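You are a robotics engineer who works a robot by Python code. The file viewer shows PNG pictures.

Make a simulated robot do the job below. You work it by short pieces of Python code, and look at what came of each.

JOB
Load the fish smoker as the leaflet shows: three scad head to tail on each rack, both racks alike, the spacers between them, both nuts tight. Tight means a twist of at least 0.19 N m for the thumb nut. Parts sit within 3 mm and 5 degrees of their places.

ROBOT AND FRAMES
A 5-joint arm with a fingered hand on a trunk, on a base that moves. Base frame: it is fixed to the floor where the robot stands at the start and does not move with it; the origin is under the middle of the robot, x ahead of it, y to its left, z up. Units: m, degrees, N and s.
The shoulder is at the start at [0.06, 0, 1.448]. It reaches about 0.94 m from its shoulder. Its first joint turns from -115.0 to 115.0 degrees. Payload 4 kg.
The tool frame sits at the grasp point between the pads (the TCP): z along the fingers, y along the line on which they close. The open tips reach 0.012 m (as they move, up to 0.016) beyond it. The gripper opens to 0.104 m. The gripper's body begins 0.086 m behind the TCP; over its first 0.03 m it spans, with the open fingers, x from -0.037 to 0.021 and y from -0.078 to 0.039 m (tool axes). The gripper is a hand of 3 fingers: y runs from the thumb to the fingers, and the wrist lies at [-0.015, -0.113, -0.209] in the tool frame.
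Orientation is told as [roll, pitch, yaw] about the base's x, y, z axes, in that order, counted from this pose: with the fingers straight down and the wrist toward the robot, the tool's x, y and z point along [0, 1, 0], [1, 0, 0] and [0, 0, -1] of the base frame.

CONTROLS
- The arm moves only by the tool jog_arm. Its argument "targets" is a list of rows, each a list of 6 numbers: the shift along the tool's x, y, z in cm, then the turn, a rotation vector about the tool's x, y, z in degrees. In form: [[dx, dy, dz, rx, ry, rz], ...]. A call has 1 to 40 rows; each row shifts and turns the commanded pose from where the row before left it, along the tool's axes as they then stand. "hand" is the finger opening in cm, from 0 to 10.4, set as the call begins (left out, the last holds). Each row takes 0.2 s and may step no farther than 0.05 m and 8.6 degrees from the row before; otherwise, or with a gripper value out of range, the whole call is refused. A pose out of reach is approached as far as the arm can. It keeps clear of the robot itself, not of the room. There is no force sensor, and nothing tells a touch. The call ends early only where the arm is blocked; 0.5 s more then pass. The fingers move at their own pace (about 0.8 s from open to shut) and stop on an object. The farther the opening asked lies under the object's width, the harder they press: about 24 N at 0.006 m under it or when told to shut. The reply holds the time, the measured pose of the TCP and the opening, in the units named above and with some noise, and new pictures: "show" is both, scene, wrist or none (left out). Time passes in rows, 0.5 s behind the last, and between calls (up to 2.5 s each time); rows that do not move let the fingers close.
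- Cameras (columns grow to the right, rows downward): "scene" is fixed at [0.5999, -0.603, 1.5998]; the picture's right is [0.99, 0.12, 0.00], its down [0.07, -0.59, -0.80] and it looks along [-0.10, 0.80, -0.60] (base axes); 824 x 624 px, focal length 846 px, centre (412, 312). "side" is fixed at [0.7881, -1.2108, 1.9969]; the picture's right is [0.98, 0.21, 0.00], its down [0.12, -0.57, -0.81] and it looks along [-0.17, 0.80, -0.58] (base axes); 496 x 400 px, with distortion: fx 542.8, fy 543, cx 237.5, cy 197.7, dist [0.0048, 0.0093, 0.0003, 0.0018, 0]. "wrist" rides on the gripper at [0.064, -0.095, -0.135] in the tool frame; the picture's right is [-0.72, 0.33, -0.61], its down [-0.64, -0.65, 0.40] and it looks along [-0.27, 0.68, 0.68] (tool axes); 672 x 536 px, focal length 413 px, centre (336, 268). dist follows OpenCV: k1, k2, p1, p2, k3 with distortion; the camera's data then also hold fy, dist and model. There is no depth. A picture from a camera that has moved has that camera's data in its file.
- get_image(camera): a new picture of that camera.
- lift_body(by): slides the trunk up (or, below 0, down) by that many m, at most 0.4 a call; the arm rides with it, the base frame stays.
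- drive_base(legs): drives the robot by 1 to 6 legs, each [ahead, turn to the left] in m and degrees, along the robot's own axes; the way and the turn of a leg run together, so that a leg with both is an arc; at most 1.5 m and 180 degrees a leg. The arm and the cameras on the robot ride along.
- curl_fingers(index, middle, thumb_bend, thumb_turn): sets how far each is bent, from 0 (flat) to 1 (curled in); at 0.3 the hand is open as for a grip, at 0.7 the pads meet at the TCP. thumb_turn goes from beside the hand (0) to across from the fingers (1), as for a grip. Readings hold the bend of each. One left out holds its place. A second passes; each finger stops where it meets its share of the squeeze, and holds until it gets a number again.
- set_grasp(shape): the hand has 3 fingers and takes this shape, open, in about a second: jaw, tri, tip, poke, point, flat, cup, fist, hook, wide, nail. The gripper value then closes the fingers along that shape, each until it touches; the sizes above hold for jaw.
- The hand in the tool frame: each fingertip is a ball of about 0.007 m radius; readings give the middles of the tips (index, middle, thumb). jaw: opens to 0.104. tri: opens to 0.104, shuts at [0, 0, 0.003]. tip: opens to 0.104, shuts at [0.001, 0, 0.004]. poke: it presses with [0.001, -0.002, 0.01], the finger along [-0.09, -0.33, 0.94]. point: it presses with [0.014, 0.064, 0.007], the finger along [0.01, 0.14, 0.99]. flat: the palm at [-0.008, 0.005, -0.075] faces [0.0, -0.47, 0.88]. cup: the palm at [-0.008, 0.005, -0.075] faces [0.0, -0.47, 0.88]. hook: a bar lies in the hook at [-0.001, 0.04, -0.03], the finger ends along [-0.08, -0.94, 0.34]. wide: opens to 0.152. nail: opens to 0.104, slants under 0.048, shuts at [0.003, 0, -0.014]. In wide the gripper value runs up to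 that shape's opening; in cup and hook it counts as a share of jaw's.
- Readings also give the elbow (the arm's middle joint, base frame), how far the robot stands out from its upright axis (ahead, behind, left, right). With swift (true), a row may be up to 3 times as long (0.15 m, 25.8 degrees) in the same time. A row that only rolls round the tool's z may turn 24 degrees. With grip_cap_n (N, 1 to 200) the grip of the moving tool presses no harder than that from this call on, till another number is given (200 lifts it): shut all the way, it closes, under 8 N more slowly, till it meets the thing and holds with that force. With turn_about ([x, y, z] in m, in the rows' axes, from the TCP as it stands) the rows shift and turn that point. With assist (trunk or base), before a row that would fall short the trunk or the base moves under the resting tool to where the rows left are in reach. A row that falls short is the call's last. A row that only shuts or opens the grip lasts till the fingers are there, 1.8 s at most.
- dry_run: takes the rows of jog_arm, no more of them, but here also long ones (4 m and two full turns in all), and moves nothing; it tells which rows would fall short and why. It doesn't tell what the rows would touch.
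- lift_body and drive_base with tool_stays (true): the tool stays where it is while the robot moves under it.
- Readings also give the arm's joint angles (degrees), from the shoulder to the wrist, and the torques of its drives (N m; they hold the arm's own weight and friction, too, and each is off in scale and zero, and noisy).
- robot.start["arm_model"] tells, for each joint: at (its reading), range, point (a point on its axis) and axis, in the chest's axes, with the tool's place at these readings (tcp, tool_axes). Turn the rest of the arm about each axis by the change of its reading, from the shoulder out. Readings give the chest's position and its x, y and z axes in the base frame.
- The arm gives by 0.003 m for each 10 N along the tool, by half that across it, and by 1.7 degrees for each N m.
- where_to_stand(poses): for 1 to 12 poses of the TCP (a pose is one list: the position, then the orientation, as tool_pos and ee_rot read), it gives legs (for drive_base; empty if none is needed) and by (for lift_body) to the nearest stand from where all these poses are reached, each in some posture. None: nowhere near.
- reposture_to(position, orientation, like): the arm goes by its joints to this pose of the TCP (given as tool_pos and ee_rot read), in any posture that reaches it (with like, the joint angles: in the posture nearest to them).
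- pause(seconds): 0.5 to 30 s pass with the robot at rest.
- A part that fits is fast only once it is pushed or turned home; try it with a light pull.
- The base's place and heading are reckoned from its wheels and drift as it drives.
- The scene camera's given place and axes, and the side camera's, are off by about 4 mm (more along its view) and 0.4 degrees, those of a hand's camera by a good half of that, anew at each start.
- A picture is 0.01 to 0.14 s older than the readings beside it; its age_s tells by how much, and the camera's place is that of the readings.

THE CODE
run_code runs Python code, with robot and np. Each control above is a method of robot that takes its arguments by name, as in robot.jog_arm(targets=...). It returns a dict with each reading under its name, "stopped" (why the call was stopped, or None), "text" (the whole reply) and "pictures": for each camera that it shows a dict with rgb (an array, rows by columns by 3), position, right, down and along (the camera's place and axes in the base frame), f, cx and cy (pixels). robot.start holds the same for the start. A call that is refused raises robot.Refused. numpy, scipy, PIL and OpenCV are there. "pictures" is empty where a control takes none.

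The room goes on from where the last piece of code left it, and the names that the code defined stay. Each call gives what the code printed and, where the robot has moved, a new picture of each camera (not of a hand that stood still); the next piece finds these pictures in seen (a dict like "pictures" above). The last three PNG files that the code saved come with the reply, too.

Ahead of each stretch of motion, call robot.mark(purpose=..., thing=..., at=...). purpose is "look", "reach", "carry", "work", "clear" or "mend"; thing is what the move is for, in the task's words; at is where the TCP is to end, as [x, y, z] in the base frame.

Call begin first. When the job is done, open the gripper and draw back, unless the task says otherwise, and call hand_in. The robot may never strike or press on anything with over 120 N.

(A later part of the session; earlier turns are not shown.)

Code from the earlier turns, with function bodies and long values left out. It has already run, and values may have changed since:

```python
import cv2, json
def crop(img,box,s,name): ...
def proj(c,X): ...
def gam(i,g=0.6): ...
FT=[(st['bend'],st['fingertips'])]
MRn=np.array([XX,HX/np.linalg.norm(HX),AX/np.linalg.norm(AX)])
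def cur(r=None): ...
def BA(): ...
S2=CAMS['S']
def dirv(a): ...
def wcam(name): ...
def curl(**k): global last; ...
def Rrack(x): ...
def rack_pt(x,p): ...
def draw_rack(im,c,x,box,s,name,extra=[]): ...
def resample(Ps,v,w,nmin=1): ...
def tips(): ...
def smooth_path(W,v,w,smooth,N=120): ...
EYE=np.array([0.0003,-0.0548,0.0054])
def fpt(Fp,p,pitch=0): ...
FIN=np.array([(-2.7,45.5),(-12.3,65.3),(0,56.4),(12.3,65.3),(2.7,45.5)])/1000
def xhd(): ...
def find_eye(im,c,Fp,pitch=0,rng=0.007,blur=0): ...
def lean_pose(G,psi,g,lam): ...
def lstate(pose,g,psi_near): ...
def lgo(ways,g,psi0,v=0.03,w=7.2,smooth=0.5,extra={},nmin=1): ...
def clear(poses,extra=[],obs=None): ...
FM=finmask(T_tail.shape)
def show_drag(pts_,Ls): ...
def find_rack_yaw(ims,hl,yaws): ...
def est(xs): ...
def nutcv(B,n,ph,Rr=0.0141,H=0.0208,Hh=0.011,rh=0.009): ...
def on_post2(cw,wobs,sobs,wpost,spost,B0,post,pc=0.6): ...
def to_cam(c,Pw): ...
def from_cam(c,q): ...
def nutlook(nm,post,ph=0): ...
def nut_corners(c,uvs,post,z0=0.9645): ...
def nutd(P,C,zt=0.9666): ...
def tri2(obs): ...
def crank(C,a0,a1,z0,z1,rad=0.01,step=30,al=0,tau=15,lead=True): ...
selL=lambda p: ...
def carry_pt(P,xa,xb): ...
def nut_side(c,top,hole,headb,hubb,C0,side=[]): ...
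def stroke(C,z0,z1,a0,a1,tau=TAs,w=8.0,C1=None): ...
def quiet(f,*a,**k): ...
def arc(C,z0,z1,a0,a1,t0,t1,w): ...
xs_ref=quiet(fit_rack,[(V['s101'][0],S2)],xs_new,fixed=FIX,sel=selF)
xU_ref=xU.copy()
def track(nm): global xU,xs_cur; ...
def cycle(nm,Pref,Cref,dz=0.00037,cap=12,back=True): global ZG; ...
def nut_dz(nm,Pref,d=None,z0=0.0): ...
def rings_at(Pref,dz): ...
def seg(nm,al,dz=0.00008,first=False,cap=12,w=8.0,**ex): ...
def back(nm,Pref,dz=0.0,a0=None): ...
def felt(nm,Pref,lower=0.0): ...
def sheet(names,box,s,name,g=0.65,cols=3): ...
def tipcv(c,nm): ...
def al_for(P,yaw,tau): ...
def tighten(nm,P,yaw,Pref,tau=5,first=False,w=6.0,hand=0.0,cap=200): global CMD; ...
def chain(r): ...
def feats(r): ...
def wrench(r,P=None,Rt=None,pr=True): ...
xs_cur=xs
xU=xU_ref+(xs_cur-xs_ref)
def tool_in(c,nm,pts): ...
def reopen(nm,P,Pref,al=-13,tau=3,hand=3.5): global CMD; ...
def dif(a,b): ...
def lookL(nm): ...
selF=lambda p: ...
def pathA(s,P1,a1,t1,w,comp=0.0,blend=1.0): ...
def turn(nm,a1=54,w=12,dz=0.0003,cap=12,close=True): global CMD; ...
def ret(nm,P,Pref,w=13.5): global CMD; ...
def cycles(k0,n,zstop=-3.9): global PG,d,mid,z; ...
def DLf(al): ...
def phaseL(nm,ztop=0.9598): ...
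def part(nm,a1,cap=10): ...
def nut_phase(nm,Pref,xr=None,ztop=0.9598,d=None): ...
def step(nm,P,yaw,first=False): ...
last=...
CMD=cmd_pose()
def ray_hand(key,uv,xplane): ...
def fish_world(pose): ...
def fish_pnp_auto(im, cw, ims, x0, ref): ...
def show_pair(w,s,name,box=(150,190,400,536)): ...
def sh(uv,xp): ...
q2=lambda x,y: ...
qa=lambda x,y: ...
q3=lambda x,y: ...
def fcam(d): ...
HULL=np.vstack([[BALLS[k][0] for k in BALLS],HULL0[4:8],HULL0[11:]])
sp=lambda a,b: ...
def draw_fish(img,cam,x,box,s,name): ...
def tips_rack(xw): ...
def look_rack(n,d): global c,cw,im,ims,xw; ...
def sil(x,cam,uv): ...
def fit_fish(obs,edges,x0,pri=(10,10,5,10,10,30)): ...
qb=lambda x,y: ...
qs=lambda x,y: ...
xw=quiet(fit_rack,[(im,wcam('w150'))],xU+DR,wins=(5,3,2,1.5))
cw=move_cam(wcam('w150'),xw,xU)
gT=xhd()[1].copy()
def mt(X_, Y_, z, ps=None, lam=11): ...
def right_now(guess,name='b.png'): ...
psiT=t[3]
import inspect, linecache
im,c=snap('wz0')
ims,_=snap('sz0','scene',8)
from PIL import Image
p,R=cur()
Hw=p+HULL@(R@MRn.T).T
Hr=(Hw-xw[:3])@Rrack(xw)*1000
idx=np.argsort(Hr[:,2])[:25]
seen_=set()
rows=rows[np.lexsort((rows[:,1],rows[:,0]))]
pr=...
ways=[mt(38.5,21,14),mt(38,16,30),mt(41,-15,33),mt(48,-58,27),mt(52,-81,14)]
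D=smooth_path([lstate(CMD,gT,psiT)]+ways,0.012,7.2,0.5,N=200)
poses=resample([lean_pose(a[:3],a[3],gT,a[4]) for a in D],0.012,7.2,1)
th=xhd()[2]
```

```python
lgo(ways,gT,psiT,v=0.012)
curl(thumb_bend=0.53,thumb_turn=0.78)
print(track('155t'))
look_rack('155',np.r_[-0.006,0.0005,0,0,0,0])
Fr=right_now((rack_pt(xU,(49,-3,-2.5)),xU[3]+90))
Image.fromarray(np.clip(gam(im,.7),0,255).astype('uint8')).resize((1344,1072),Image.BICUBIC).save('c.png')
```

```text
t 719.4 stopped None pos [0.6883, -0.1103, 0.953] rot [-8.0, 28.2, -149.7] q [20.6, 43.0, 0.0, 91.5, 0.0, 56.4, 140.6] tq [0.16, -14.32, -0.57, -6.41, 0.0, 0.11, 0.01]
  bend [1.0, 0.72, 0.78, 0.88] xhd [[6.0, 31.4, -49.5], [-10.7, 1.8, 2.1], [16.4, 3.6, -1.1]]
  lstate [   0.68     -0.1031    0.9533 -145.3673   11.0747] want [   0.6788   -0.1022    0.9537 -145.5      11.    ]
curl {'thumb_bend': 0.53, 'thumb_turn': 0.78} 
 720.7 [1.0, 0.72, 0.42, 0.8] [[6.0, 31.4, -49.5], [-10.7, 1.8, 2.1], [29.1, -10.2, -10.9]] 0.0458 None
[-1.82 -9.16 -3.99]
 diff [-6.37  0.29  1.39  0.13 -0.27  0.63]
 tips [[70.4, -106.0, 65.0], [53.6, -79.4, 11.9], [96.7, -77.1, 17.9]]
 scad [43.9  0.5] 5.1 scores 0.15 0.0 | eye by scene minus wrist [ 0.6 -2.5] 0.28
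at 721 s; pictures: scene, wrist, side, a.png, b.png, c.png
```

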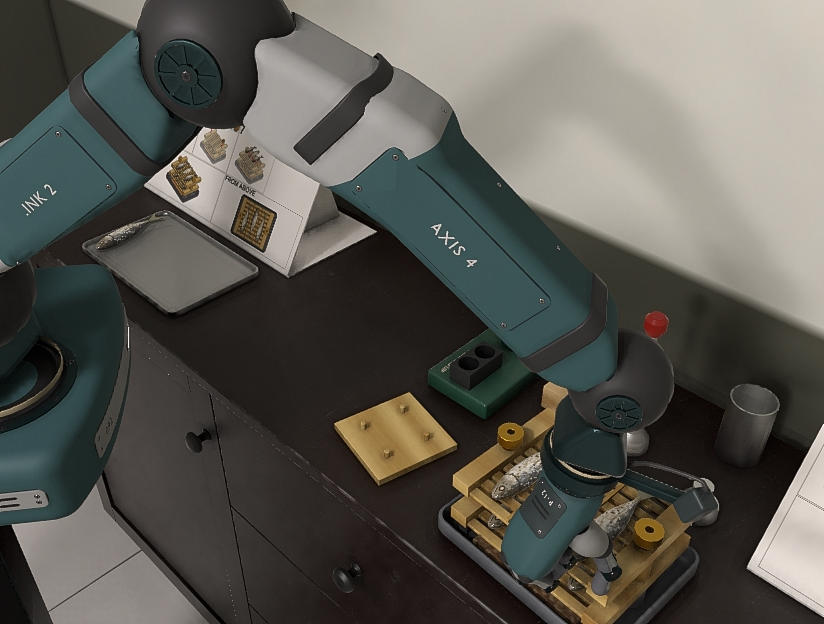

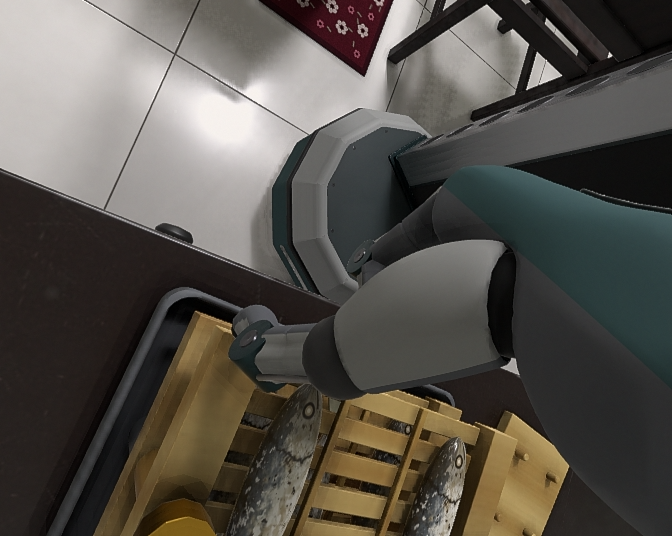

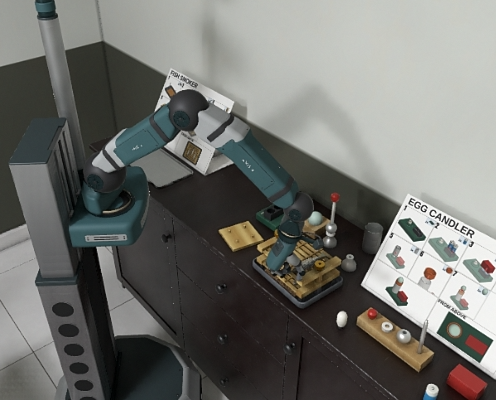

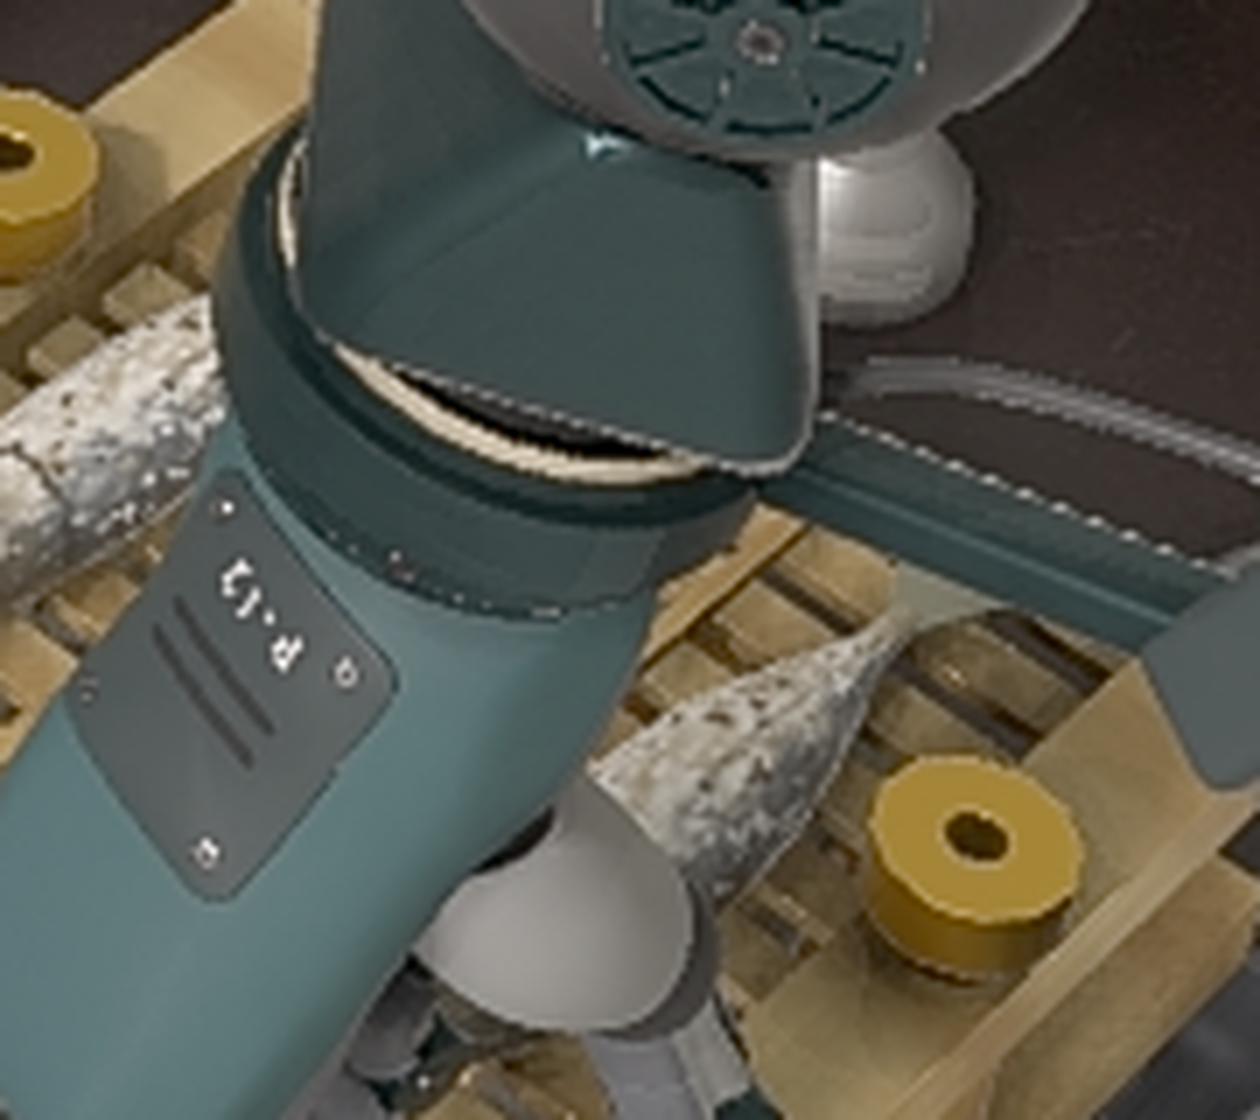

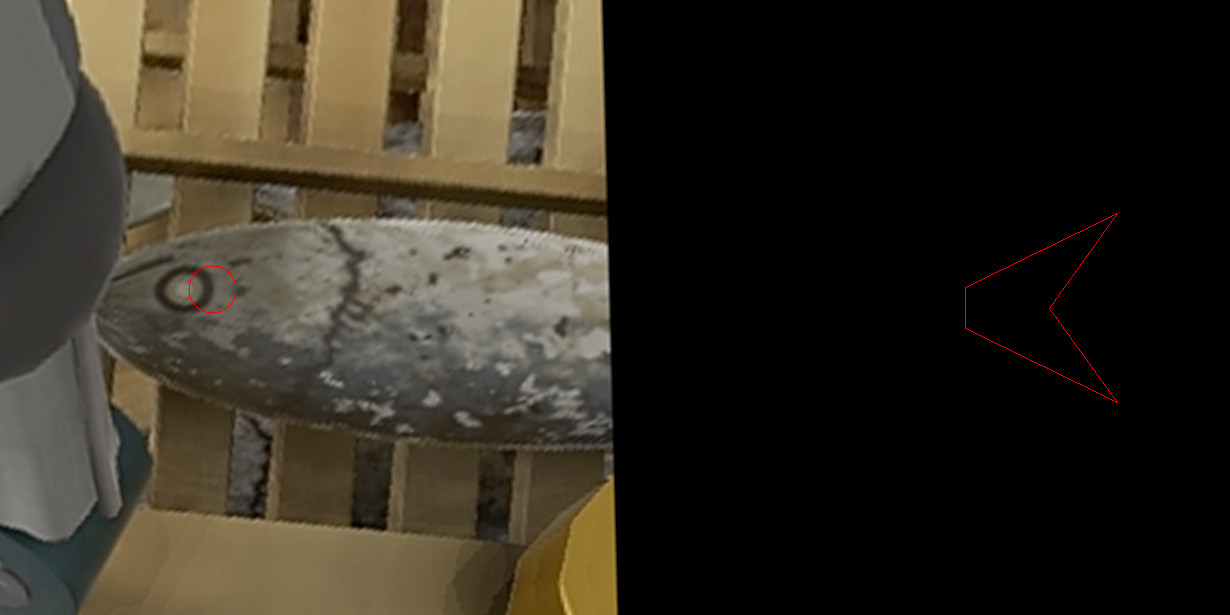

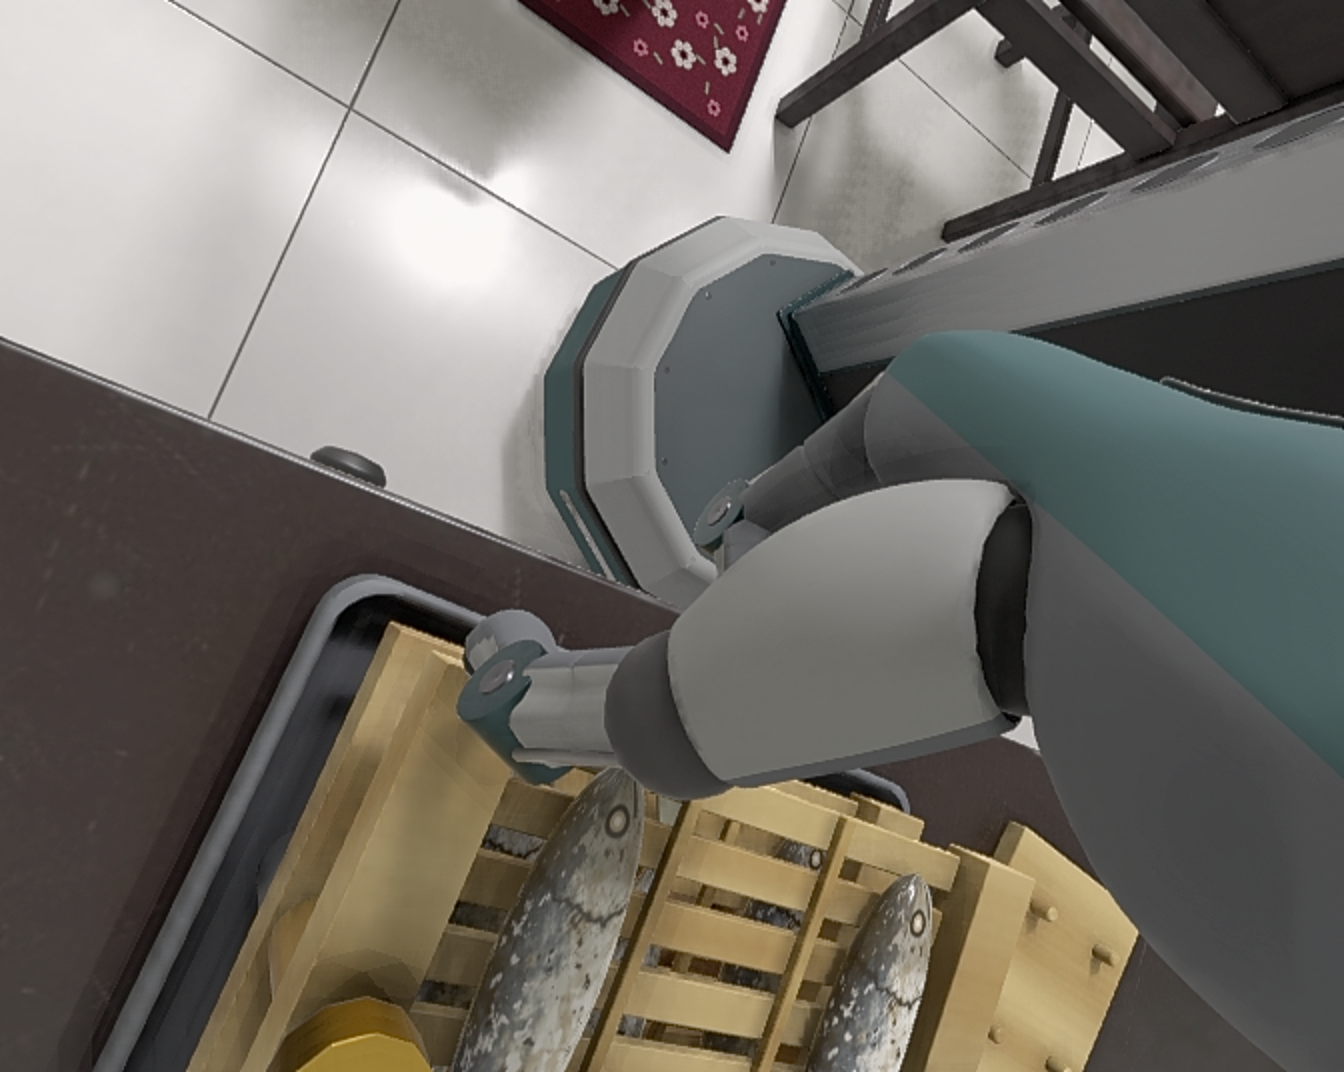

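```python
uX=dirv(xU[3]); uY=dirv(xU[3]+90)
def eye_rack(im,c,Xmm,Ymm,blur=0,rng=0.004,flip=False):
    Fg=(rack_pt(xU,(Xmm,Ymm,-2.5)),xU[3]+90+180*flip); e,s=find_eye(im,c,Fg,0,rng,blur)
    return ((e-fpt((rack_pt(xU,(0,0,-2.5)),Fg[1]),EYE))@Rrack(xU)*1000).round(1)[:2],round(s,2)
print('right eye',eye_rack(im,cw,49,-3),'left eye',eye_rack(im,cw,-50,-1),'left by scene',eye_rack(ims,S2,-50,-1,2))
```

```text
right eye (array([49. , -2.5]), 0.75) left eye (array([-51.6,   0. ]), 0.71) left by scene (array([-51. ,  -0.3]), 0.73)
at 721 s; pictures: none, as the robot has not moved
```

```python
box=(500,520,640,624); s=9
I=np.array(Image.fromarray(gam(ims,.6)).crop(box).resize(((box[2]-box[0])*s,(box[3]-box[1])*s),Image.LANCZOS))
tr=tips_rack(xw); p,R=cur(); Hr=(p+HULL@(R@MRn.T).T-xw[:3])@Rrack(xw)*1000
def circ(I,cam,Pr,r,col):
    P=rack_pt(xU,Pr); u=(np.array(proj(cam,P))-box[:2])*s; d=np.linalg.norm(P-np.array(cam['position']))
    cv2.circle(I,tuple(np.round(u).astype(int).tolist()),int(r*1e-3*cam['f']/d*s),col,1,cv2.LINE_AA)
for q in [tr[1],tr[2],Hr[np.argsort(Hr[:,2])[1]],Hr[np.argsort(Hr[:,2])[0]],Hr[np.argsort(Hr[:,2])[2]]]: print(q.round(1)); circ(I,S2,q,7,(255,0,0))
circ(I,S2,(49,-67.5,-2.5),1,(0,255,0))
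Image.fromarray(I).save('a.png')
draw_rack(im,wcam('w155'),xw,(130,260,580,536),3,'b.png')
```

```text
[ 53.6 -79.4  11.9]
[ 96.7 -77.1  17.9]
[ 48.1 -98.   12.1]
[ 54.2 -79.2  11.3]
[ 88.4 -79.3  14.1]
at 721 s; pictures: a.png, b.png
```

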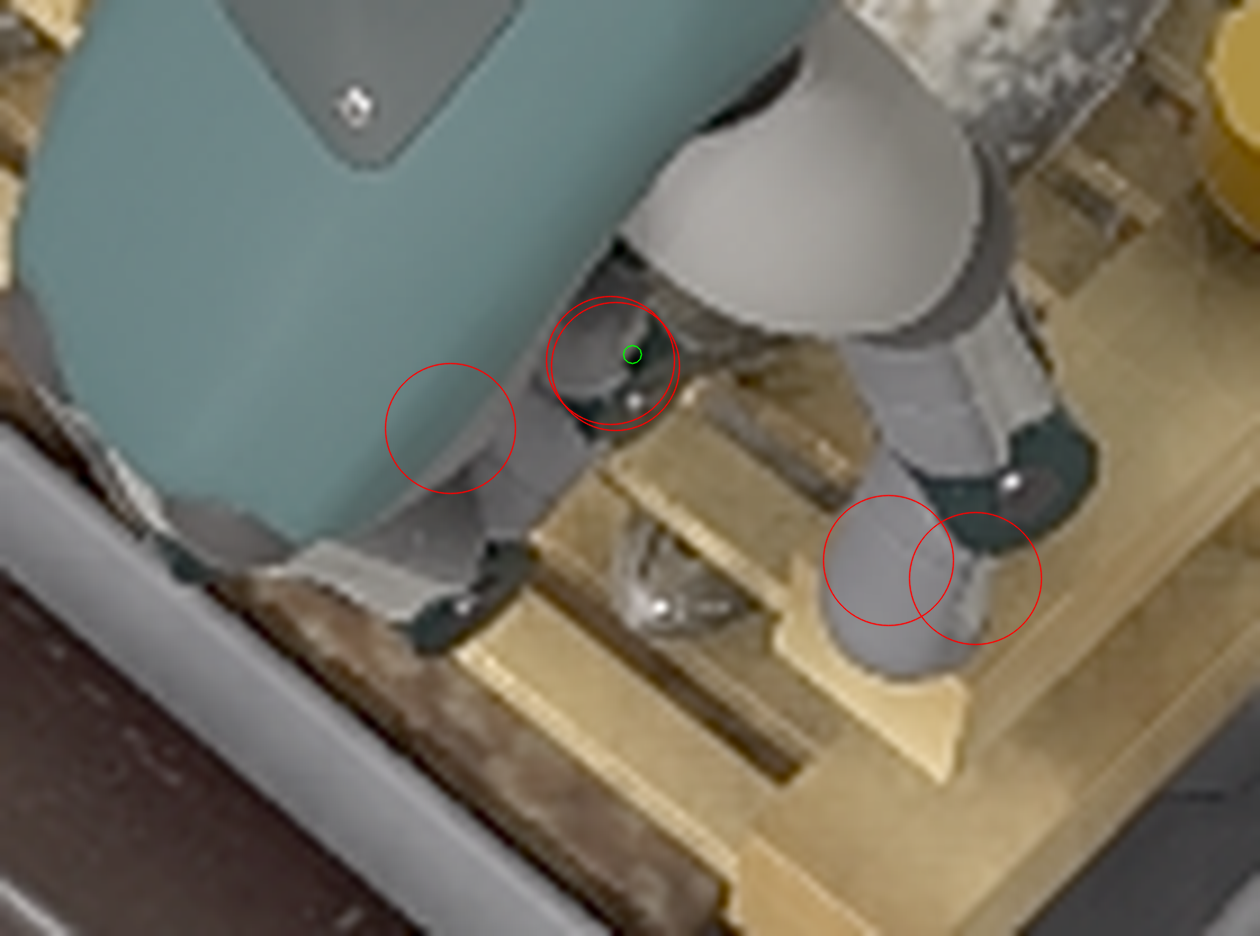

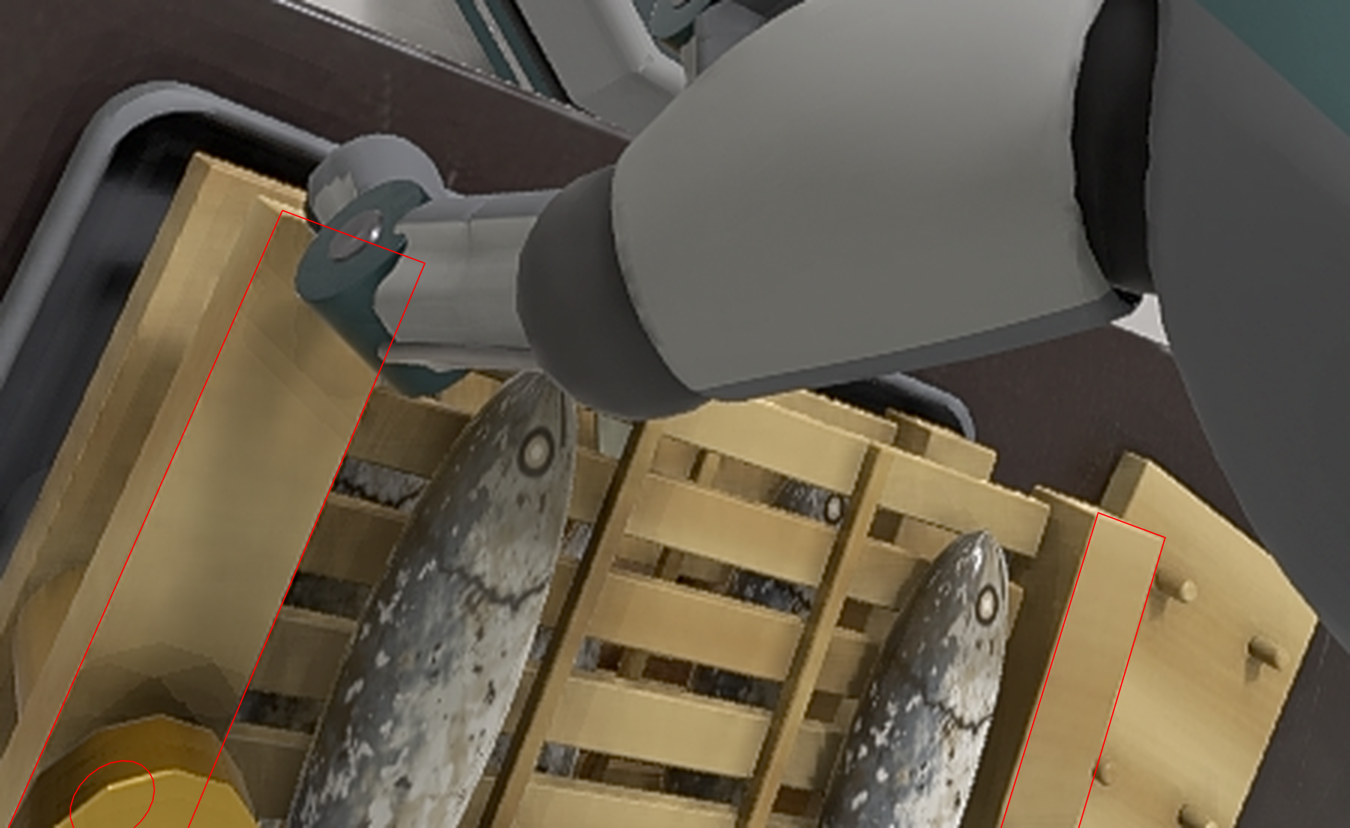

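```python
def toR(P): return ((P-xU[:3])@Rrack(xU)*1000).round(1)
Pth=tri2([(S2,np.array([500+903/9,520+596/9])),(cw,np.array([130+378/3,260+203/3]))]); print('thumb real',toR(Pth),'read vs xU',toR(tips()[2]),'read vs xw',tips_rack(xw)[2].round(1), np.array(proj(S2,Pth))-[500+903/9,520+596/9])
Ppin=tri2([(S2,np.array([500+470/9,520+600/9])),(cw,np.array([720/2,511/2]))]); print('pin real',toR(Ppin),np.array(proj(S2,Ppin))-[500+470/9,520+600/9])
print('middle tip vs xU',toR(tips()[1]))
F=cur()[1]@MRn.T; print('hand axes in rack',(F.T@Rrack(xU)).round(2))
print(HULL[:19]*1000)
crop(gam(im,.7),(200,220,420,400),6,'b.png')
```

```text
thumb real [ 92.  -81.9  14.8] read vs xU [ 91.8 -81.   18.9] read vs xw [ 96.7 -77.1  17.9] [-0.1092 -0.1291]
pin real [  69.1 -122.6   28.7] [0.0677 0.1214]
middle tip vs xU [ 48.7 -83.3  12.6]
hand axes in rack [[ 0.96 -0.27 -0.12]
 [-0.25 -0.96  0.15]
 [-0.15 -0.11 -0.98]]
[[ -10.1       1.3543    2.5231]
 [ -11.       21.        5.    ]
 [ -11.       50.       -2.    ]
 [   5.       40.      -12.    ]
 [  22.2      -6.6472   -5.6352]
 [  17.       -3.      -26.    ]
 [   8.        4.      -58.    ]
 [ -18.       50.      -20.    ]
 [ -20.       70.      -55.    ]
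 [  15.       70.      -55.    ]
 [ -25.       70.      -75.    ]
 [  40.      -20.      -70.    ]
 [ -35.       40.     -110.    ]
 [  90.        5.     -165.    ]
 [  75.       25.     -165.    ]
 [  75.      -15.     -165.    ]
 [ -40.        0.     -190.    ]
 [   0.       45.     -190.    ]
 [   0.      -45.     -190.    ]]
at 721 s; pictures: b.png
```

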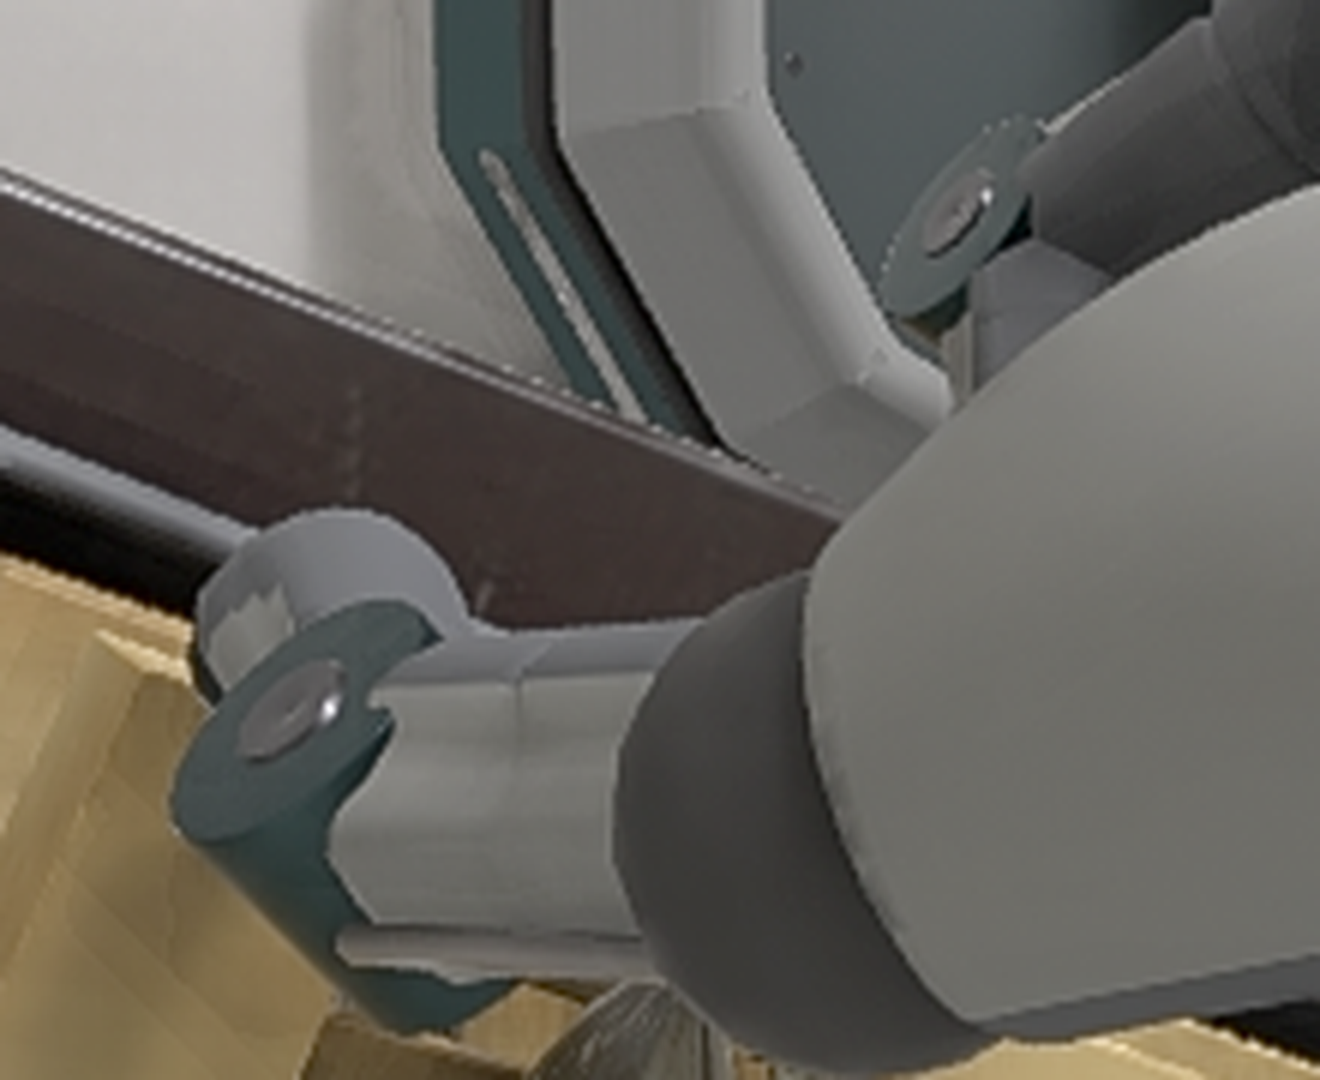

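```python
curl(thumb_bend=0.70,thumb_turn=0.56)
gT=xhd()[1].copy()
def mu(X_,Y_,z,ps=None,lam=11):
    s=lstate(CMD,gT,psiT); m=lstate(cur(),gT,psiT); P=rack_pt(xU,(X_,Y_,z)); P[:2]+=np.clip(s[:2]-m[:2],-0.001,0.001); return [*P,psiT if ps is None else ps,lam]
t=mu(49.5,-72,0,lam=7); P=lean_pose(t[:3],t[3],gT,t[4])
print([toR(P[0]+P[1]@MRn.T@q) for q in xhd()],toR(P[0]+P[1]@MRn.T@HULL[1]))
```

```text
curl {'thumb_bend': 0.7, 'thumb_turn': 0.56} 
 722.0 [1.0, 0.72, 0.74, 0.76] [[6.0, 31.4, -49.5], [-10.7, 1.8, 2.1], [34.2, -1.8, -6.4]] 0.046 None
[array([  61.8, -101.2,   52.8]), array([ 48.3, -72.1,  -0. ]), array([ 93.2, -79.9,   4.7])] [ 42.8 -90.7  -1. ]
at 722 s; pictures: scene, wrist, side
```

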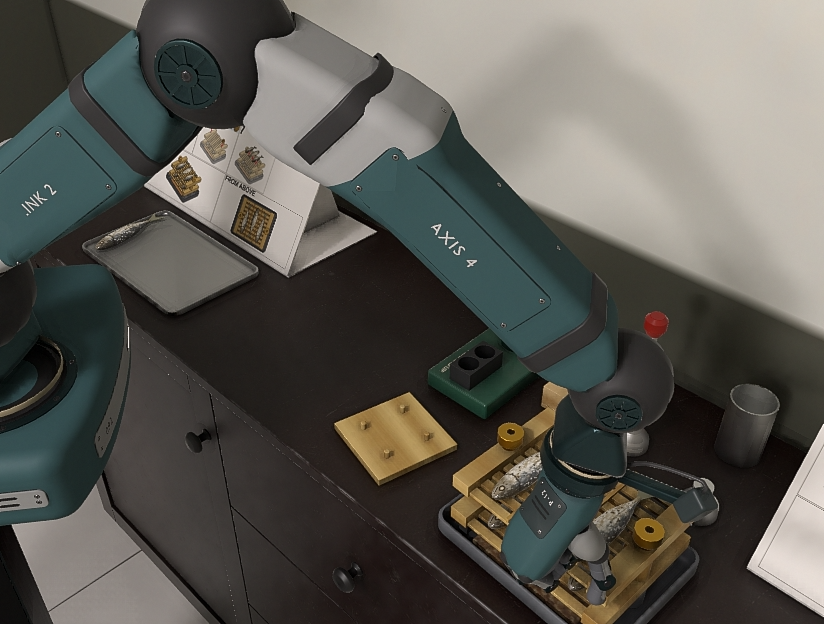

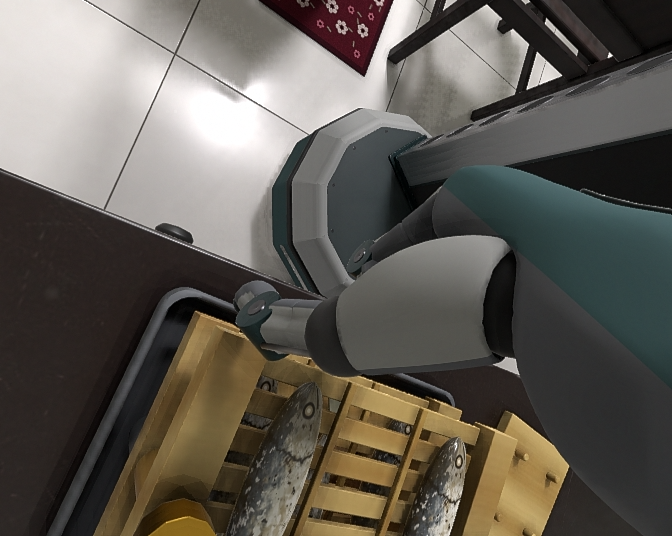

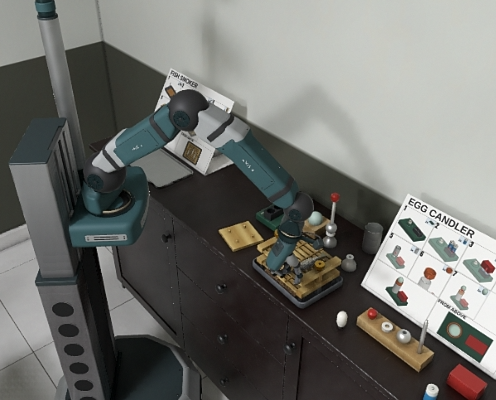

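```python
robot.mark(purpose='mend',thing='scad 5 (push it 2.5 mm back by its nose)',at=[float(v) for v in rack_pt(xU,(55,-74,0))])
w_a=mu(50.2,-83,7,-155,6); w_b=mu(50.2,-80.5,0.5,-158,4); w_c=mu(50.2,-74,0,-158,4)
for t in (w_a,w_b,w_c):
    P=lean_pose(t[:3],t[3],gT,t[4]); print([toR(P[0]+P[1]@MRn.T@q).tolist() for q in xhd()[1:]],toR(P[0]+P[1]@MRn.T@HULL[1]))
lgo([w_a,w_b,w_c],gT,psiT,v=0.004,w=4,smooth=0.4); psiT=-158
look_rack('156',xw-xU)
print('tips vs xU',[toR(t).tolist() for t in tips()])
print('right eye',eye_rack(im,cw,49,-2),'left eye',eye_rack(im,cw,-50,-1))
crop(gam(im,.7),(200,220,480,480),5,'b.png')
```

```text
[[49.0, -83.1, 7.0], [91.9, -98.1, 12.9]] [  40.6 -100.6    5.9]
[[49.0, -80.6, 0.5], [90.9, -97.9, 7.4]] [ 39.7 -97.6  -1.1]
[[49.0, -74.1, -0.0], [90.9, -91.4, 6.9]] [ 39.7 -91.1  -1.6]
t 723.5 stopped None pos [0.6935, -0.1048, 0.9404] rot [-2.0, 33.3, -159.1] q [18.9, 41.2, 0.0, 97.7, 0.0, 45.1, 154.7] tq [0.66, -13.6, -0.52, -6.93, 0.02, 0.13, -0.09]
  bend [1.0, 0.72, 0.37, 0.74] xhd [[6.0, 31.4, -49.5], [-10.7, 1.8, 2.1], [37.4, -4.1, -8.2]]
  lstate [   0.6877   -0.0956    0.9387 -157.9497    4.0451] want [   0.6865   -0.0955    0.9399 -158.        4.    ]
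 diff [-7.27  2.3   0.59  0.03 -0.48  0.86]
 tips [[61.4, -101.3, 52.2], [57.0, -70.5, -1.2], [102.9, -87.1, 7.3]]
tips vs xU [[54.0, -105.0, 51.8], [50.0, -73.4, -1.2], [95.9, -90.1, 7.4]]
right eye (array([49.2, -0.7]), 0.74) left eye (array([-52.1,   0. ]), 0.69)
at 724 s; pictures: scene, wrist, side, a.png, b.png
```

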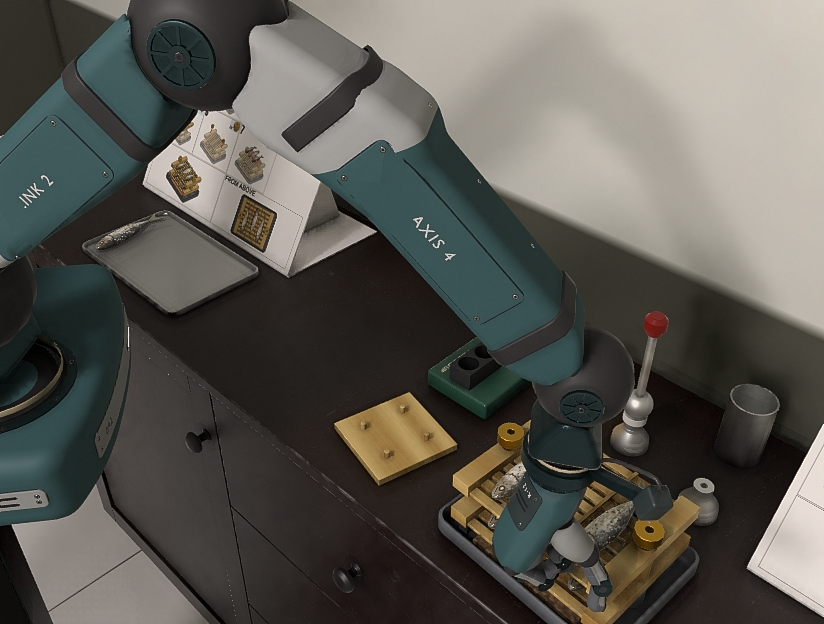

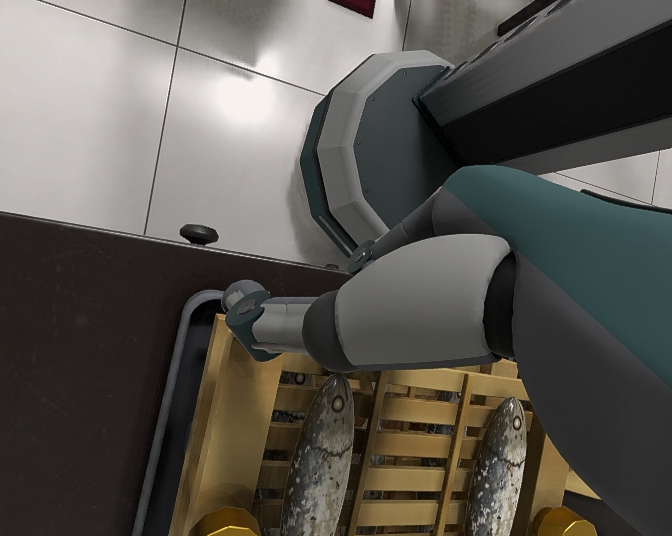

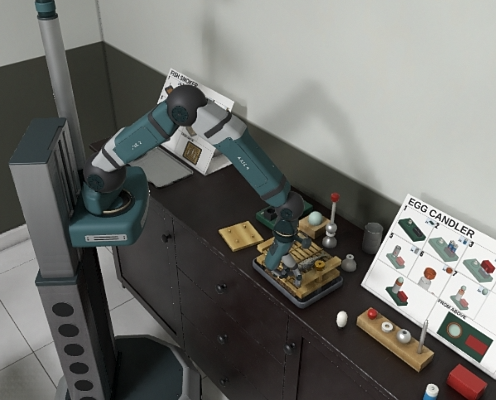

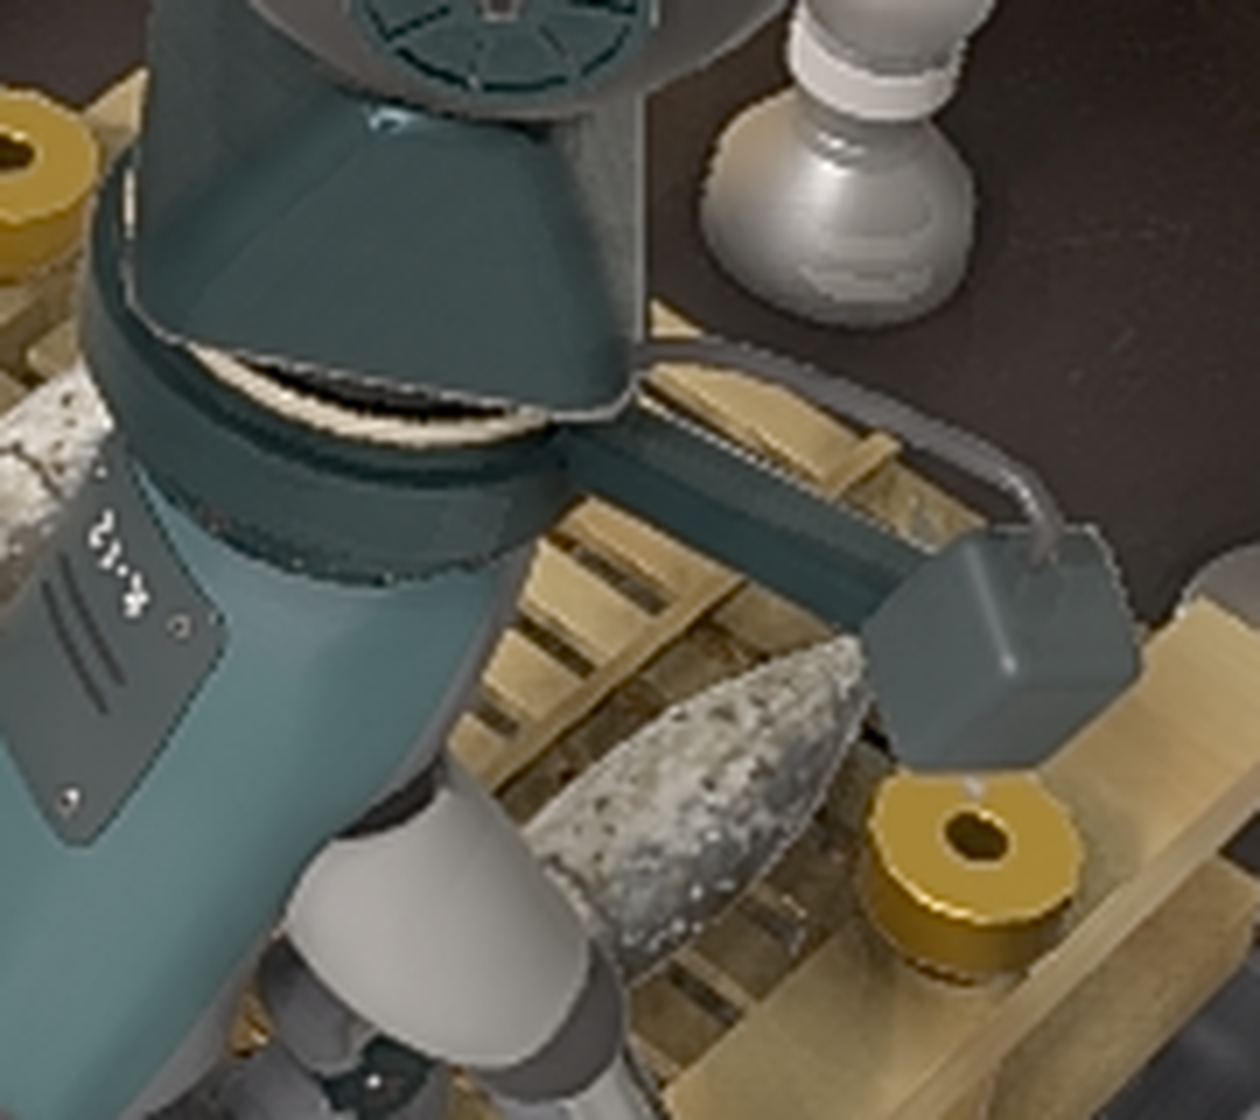

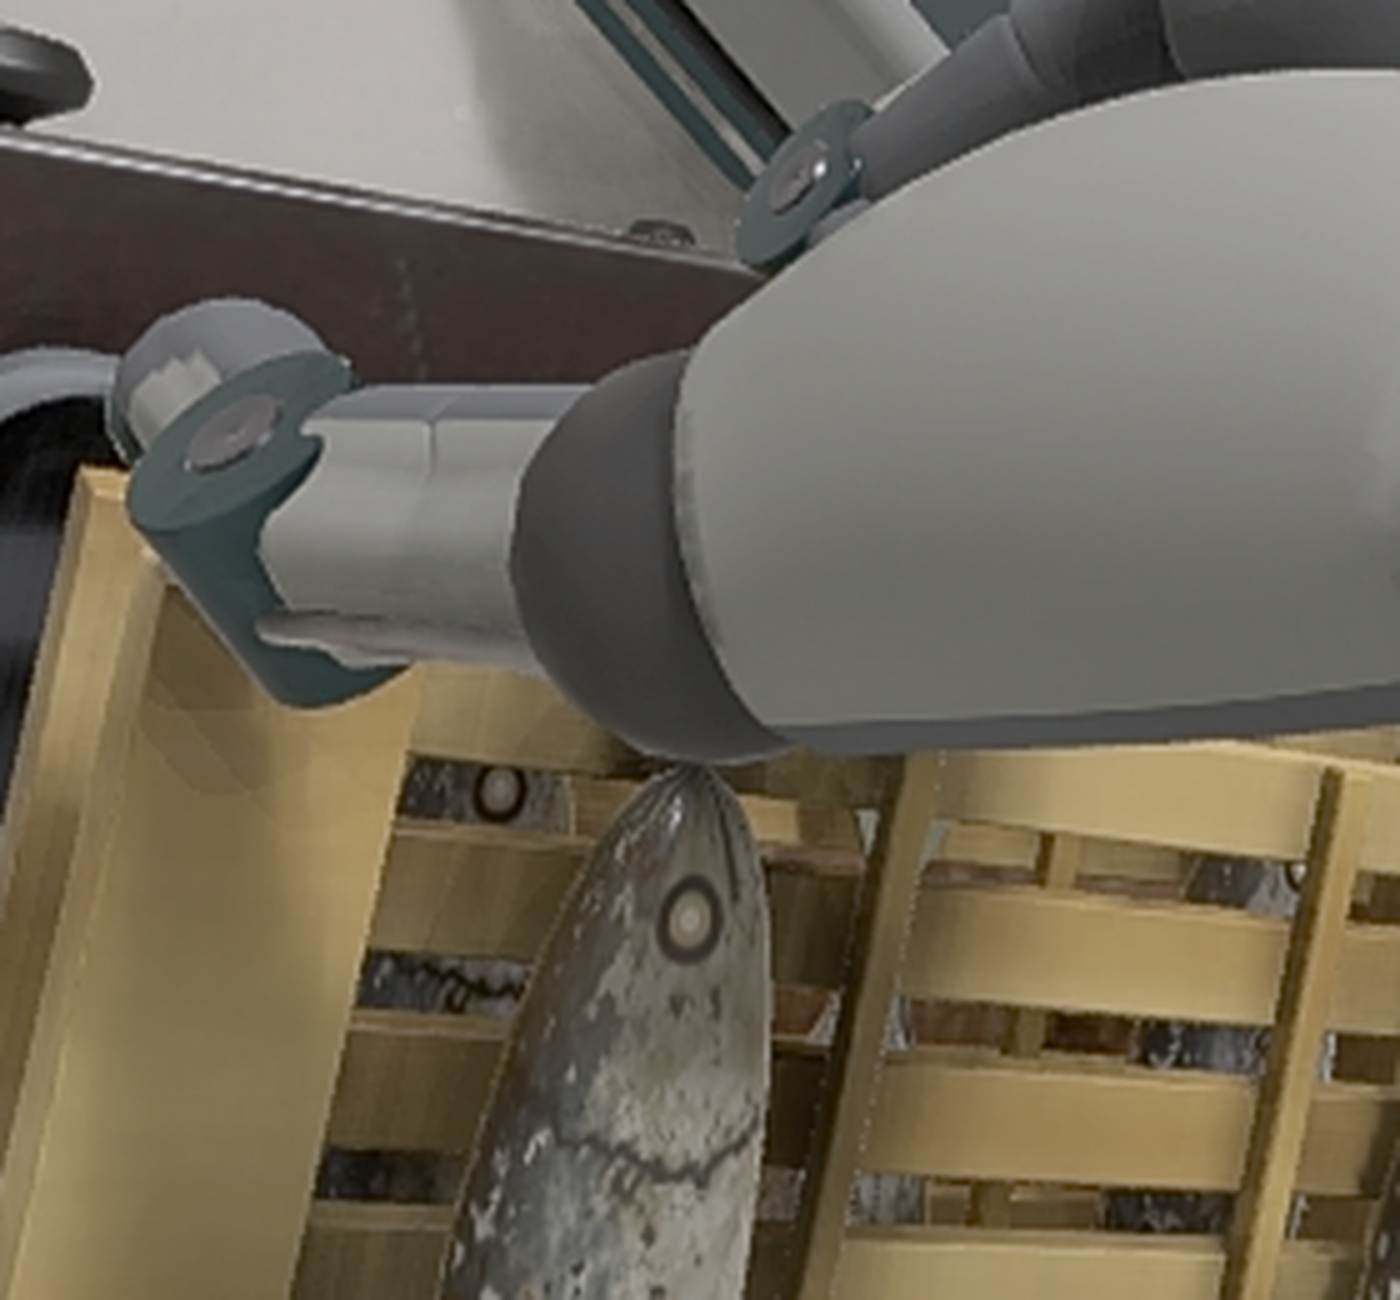

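```python
ks=sorted([int(k[4:]) for k in linecache.cache.keys() if k.startswith('code') and k[4:].isdigit()])
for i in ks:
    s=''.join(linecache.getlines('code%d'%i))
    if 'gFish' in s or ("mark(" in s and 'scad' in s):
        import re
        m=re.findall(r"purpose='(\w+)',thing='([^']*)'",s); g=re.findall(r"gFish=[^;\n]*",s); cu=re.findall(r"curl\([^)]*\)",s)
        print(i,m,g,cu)
print(len(FT))
```

```text
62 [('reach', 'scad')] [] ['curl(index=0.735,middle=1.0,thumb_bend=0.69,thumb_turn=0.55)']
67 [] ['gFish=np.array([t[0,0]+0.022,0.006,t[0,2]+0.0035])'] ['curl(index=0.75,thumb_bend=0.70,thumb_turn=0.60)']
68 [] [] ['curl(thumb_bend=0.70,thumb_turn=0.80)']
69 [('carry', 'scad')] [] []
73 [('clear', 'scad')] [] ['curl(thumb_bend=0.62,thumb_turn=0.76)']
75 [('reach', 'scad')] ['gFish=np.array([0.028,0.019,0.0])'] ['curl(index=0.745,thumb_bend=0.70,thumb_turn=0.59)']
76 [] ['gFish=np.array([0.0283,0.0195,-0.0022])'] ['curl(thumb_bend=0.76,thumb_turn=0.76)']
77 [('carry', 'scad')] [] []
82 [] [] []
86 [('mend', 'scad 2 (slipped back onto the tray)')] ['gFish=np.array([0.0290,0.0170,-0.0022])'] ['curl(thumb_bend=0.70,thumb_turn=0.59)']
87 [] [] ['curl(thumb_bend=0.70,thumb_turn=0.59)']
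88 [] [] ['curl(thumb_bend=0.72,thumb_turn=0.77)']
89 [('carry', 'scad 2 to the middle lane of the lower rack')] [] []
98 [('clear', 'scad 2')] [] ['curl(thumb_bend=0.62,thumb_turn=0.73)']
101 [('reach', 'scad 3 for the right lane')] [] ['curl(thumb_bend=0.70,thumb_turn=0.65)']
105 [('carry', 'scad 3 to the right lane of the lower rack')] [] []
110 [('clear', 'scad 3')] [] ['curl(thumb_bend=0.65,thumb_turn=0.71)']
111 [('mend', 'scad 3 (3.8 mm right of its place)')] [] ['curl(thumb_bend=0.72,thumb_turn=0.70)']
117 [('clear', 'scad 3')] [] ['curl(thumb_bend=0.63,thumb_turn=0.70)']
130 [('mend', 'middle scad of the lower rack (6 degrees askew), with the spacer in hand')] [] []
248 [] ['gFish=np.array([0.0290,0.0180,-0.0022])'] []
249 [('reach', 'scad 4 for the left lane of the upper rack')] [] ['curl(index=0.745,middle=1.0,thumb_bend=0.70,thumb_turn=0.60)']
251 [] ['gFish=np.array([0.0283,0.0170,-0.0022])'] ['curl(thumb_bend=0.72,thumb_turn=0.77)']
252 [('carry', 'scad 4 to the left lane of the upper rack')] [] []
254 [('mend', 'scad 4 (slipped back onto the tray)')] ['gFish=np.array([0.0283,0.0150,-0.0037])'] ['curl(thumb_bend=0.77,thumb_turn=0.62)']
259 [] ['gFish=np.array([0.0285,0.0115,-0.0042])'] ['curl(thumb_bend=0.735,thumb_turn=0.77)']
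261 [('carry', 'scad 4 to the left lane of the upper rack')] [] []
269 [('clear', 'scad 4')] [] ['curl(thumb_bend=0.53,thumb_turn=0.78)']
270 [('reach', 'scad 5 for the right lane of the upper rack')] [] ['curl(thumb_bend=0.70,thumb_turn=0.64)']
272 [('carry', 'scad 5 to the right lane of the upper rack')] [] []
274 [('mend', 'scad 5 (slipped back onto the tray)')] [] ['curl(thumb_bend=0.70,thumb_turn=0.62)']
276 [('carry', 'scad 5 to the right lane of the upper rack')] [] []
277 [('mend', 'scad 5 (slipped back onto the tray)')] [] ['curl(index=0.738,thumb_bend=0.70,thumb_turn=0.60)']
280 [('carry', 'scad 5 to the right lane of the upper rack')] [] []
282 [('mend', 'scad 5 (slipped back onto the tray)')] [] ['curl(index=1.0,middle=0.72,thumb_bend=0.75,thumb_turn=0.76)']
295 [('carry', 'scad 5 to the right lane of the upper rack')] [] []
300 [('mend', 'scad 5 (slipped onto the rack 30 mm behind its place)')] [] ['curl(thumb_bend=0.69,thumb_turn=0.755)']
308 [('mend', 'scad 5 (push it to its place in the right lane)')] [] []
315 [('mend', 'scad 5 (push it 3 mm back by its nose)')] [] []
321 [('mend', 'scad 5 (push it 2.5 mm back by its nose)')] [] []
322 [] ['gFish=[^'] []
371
at 724 s; pictures: none, as the robot has not moved
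```

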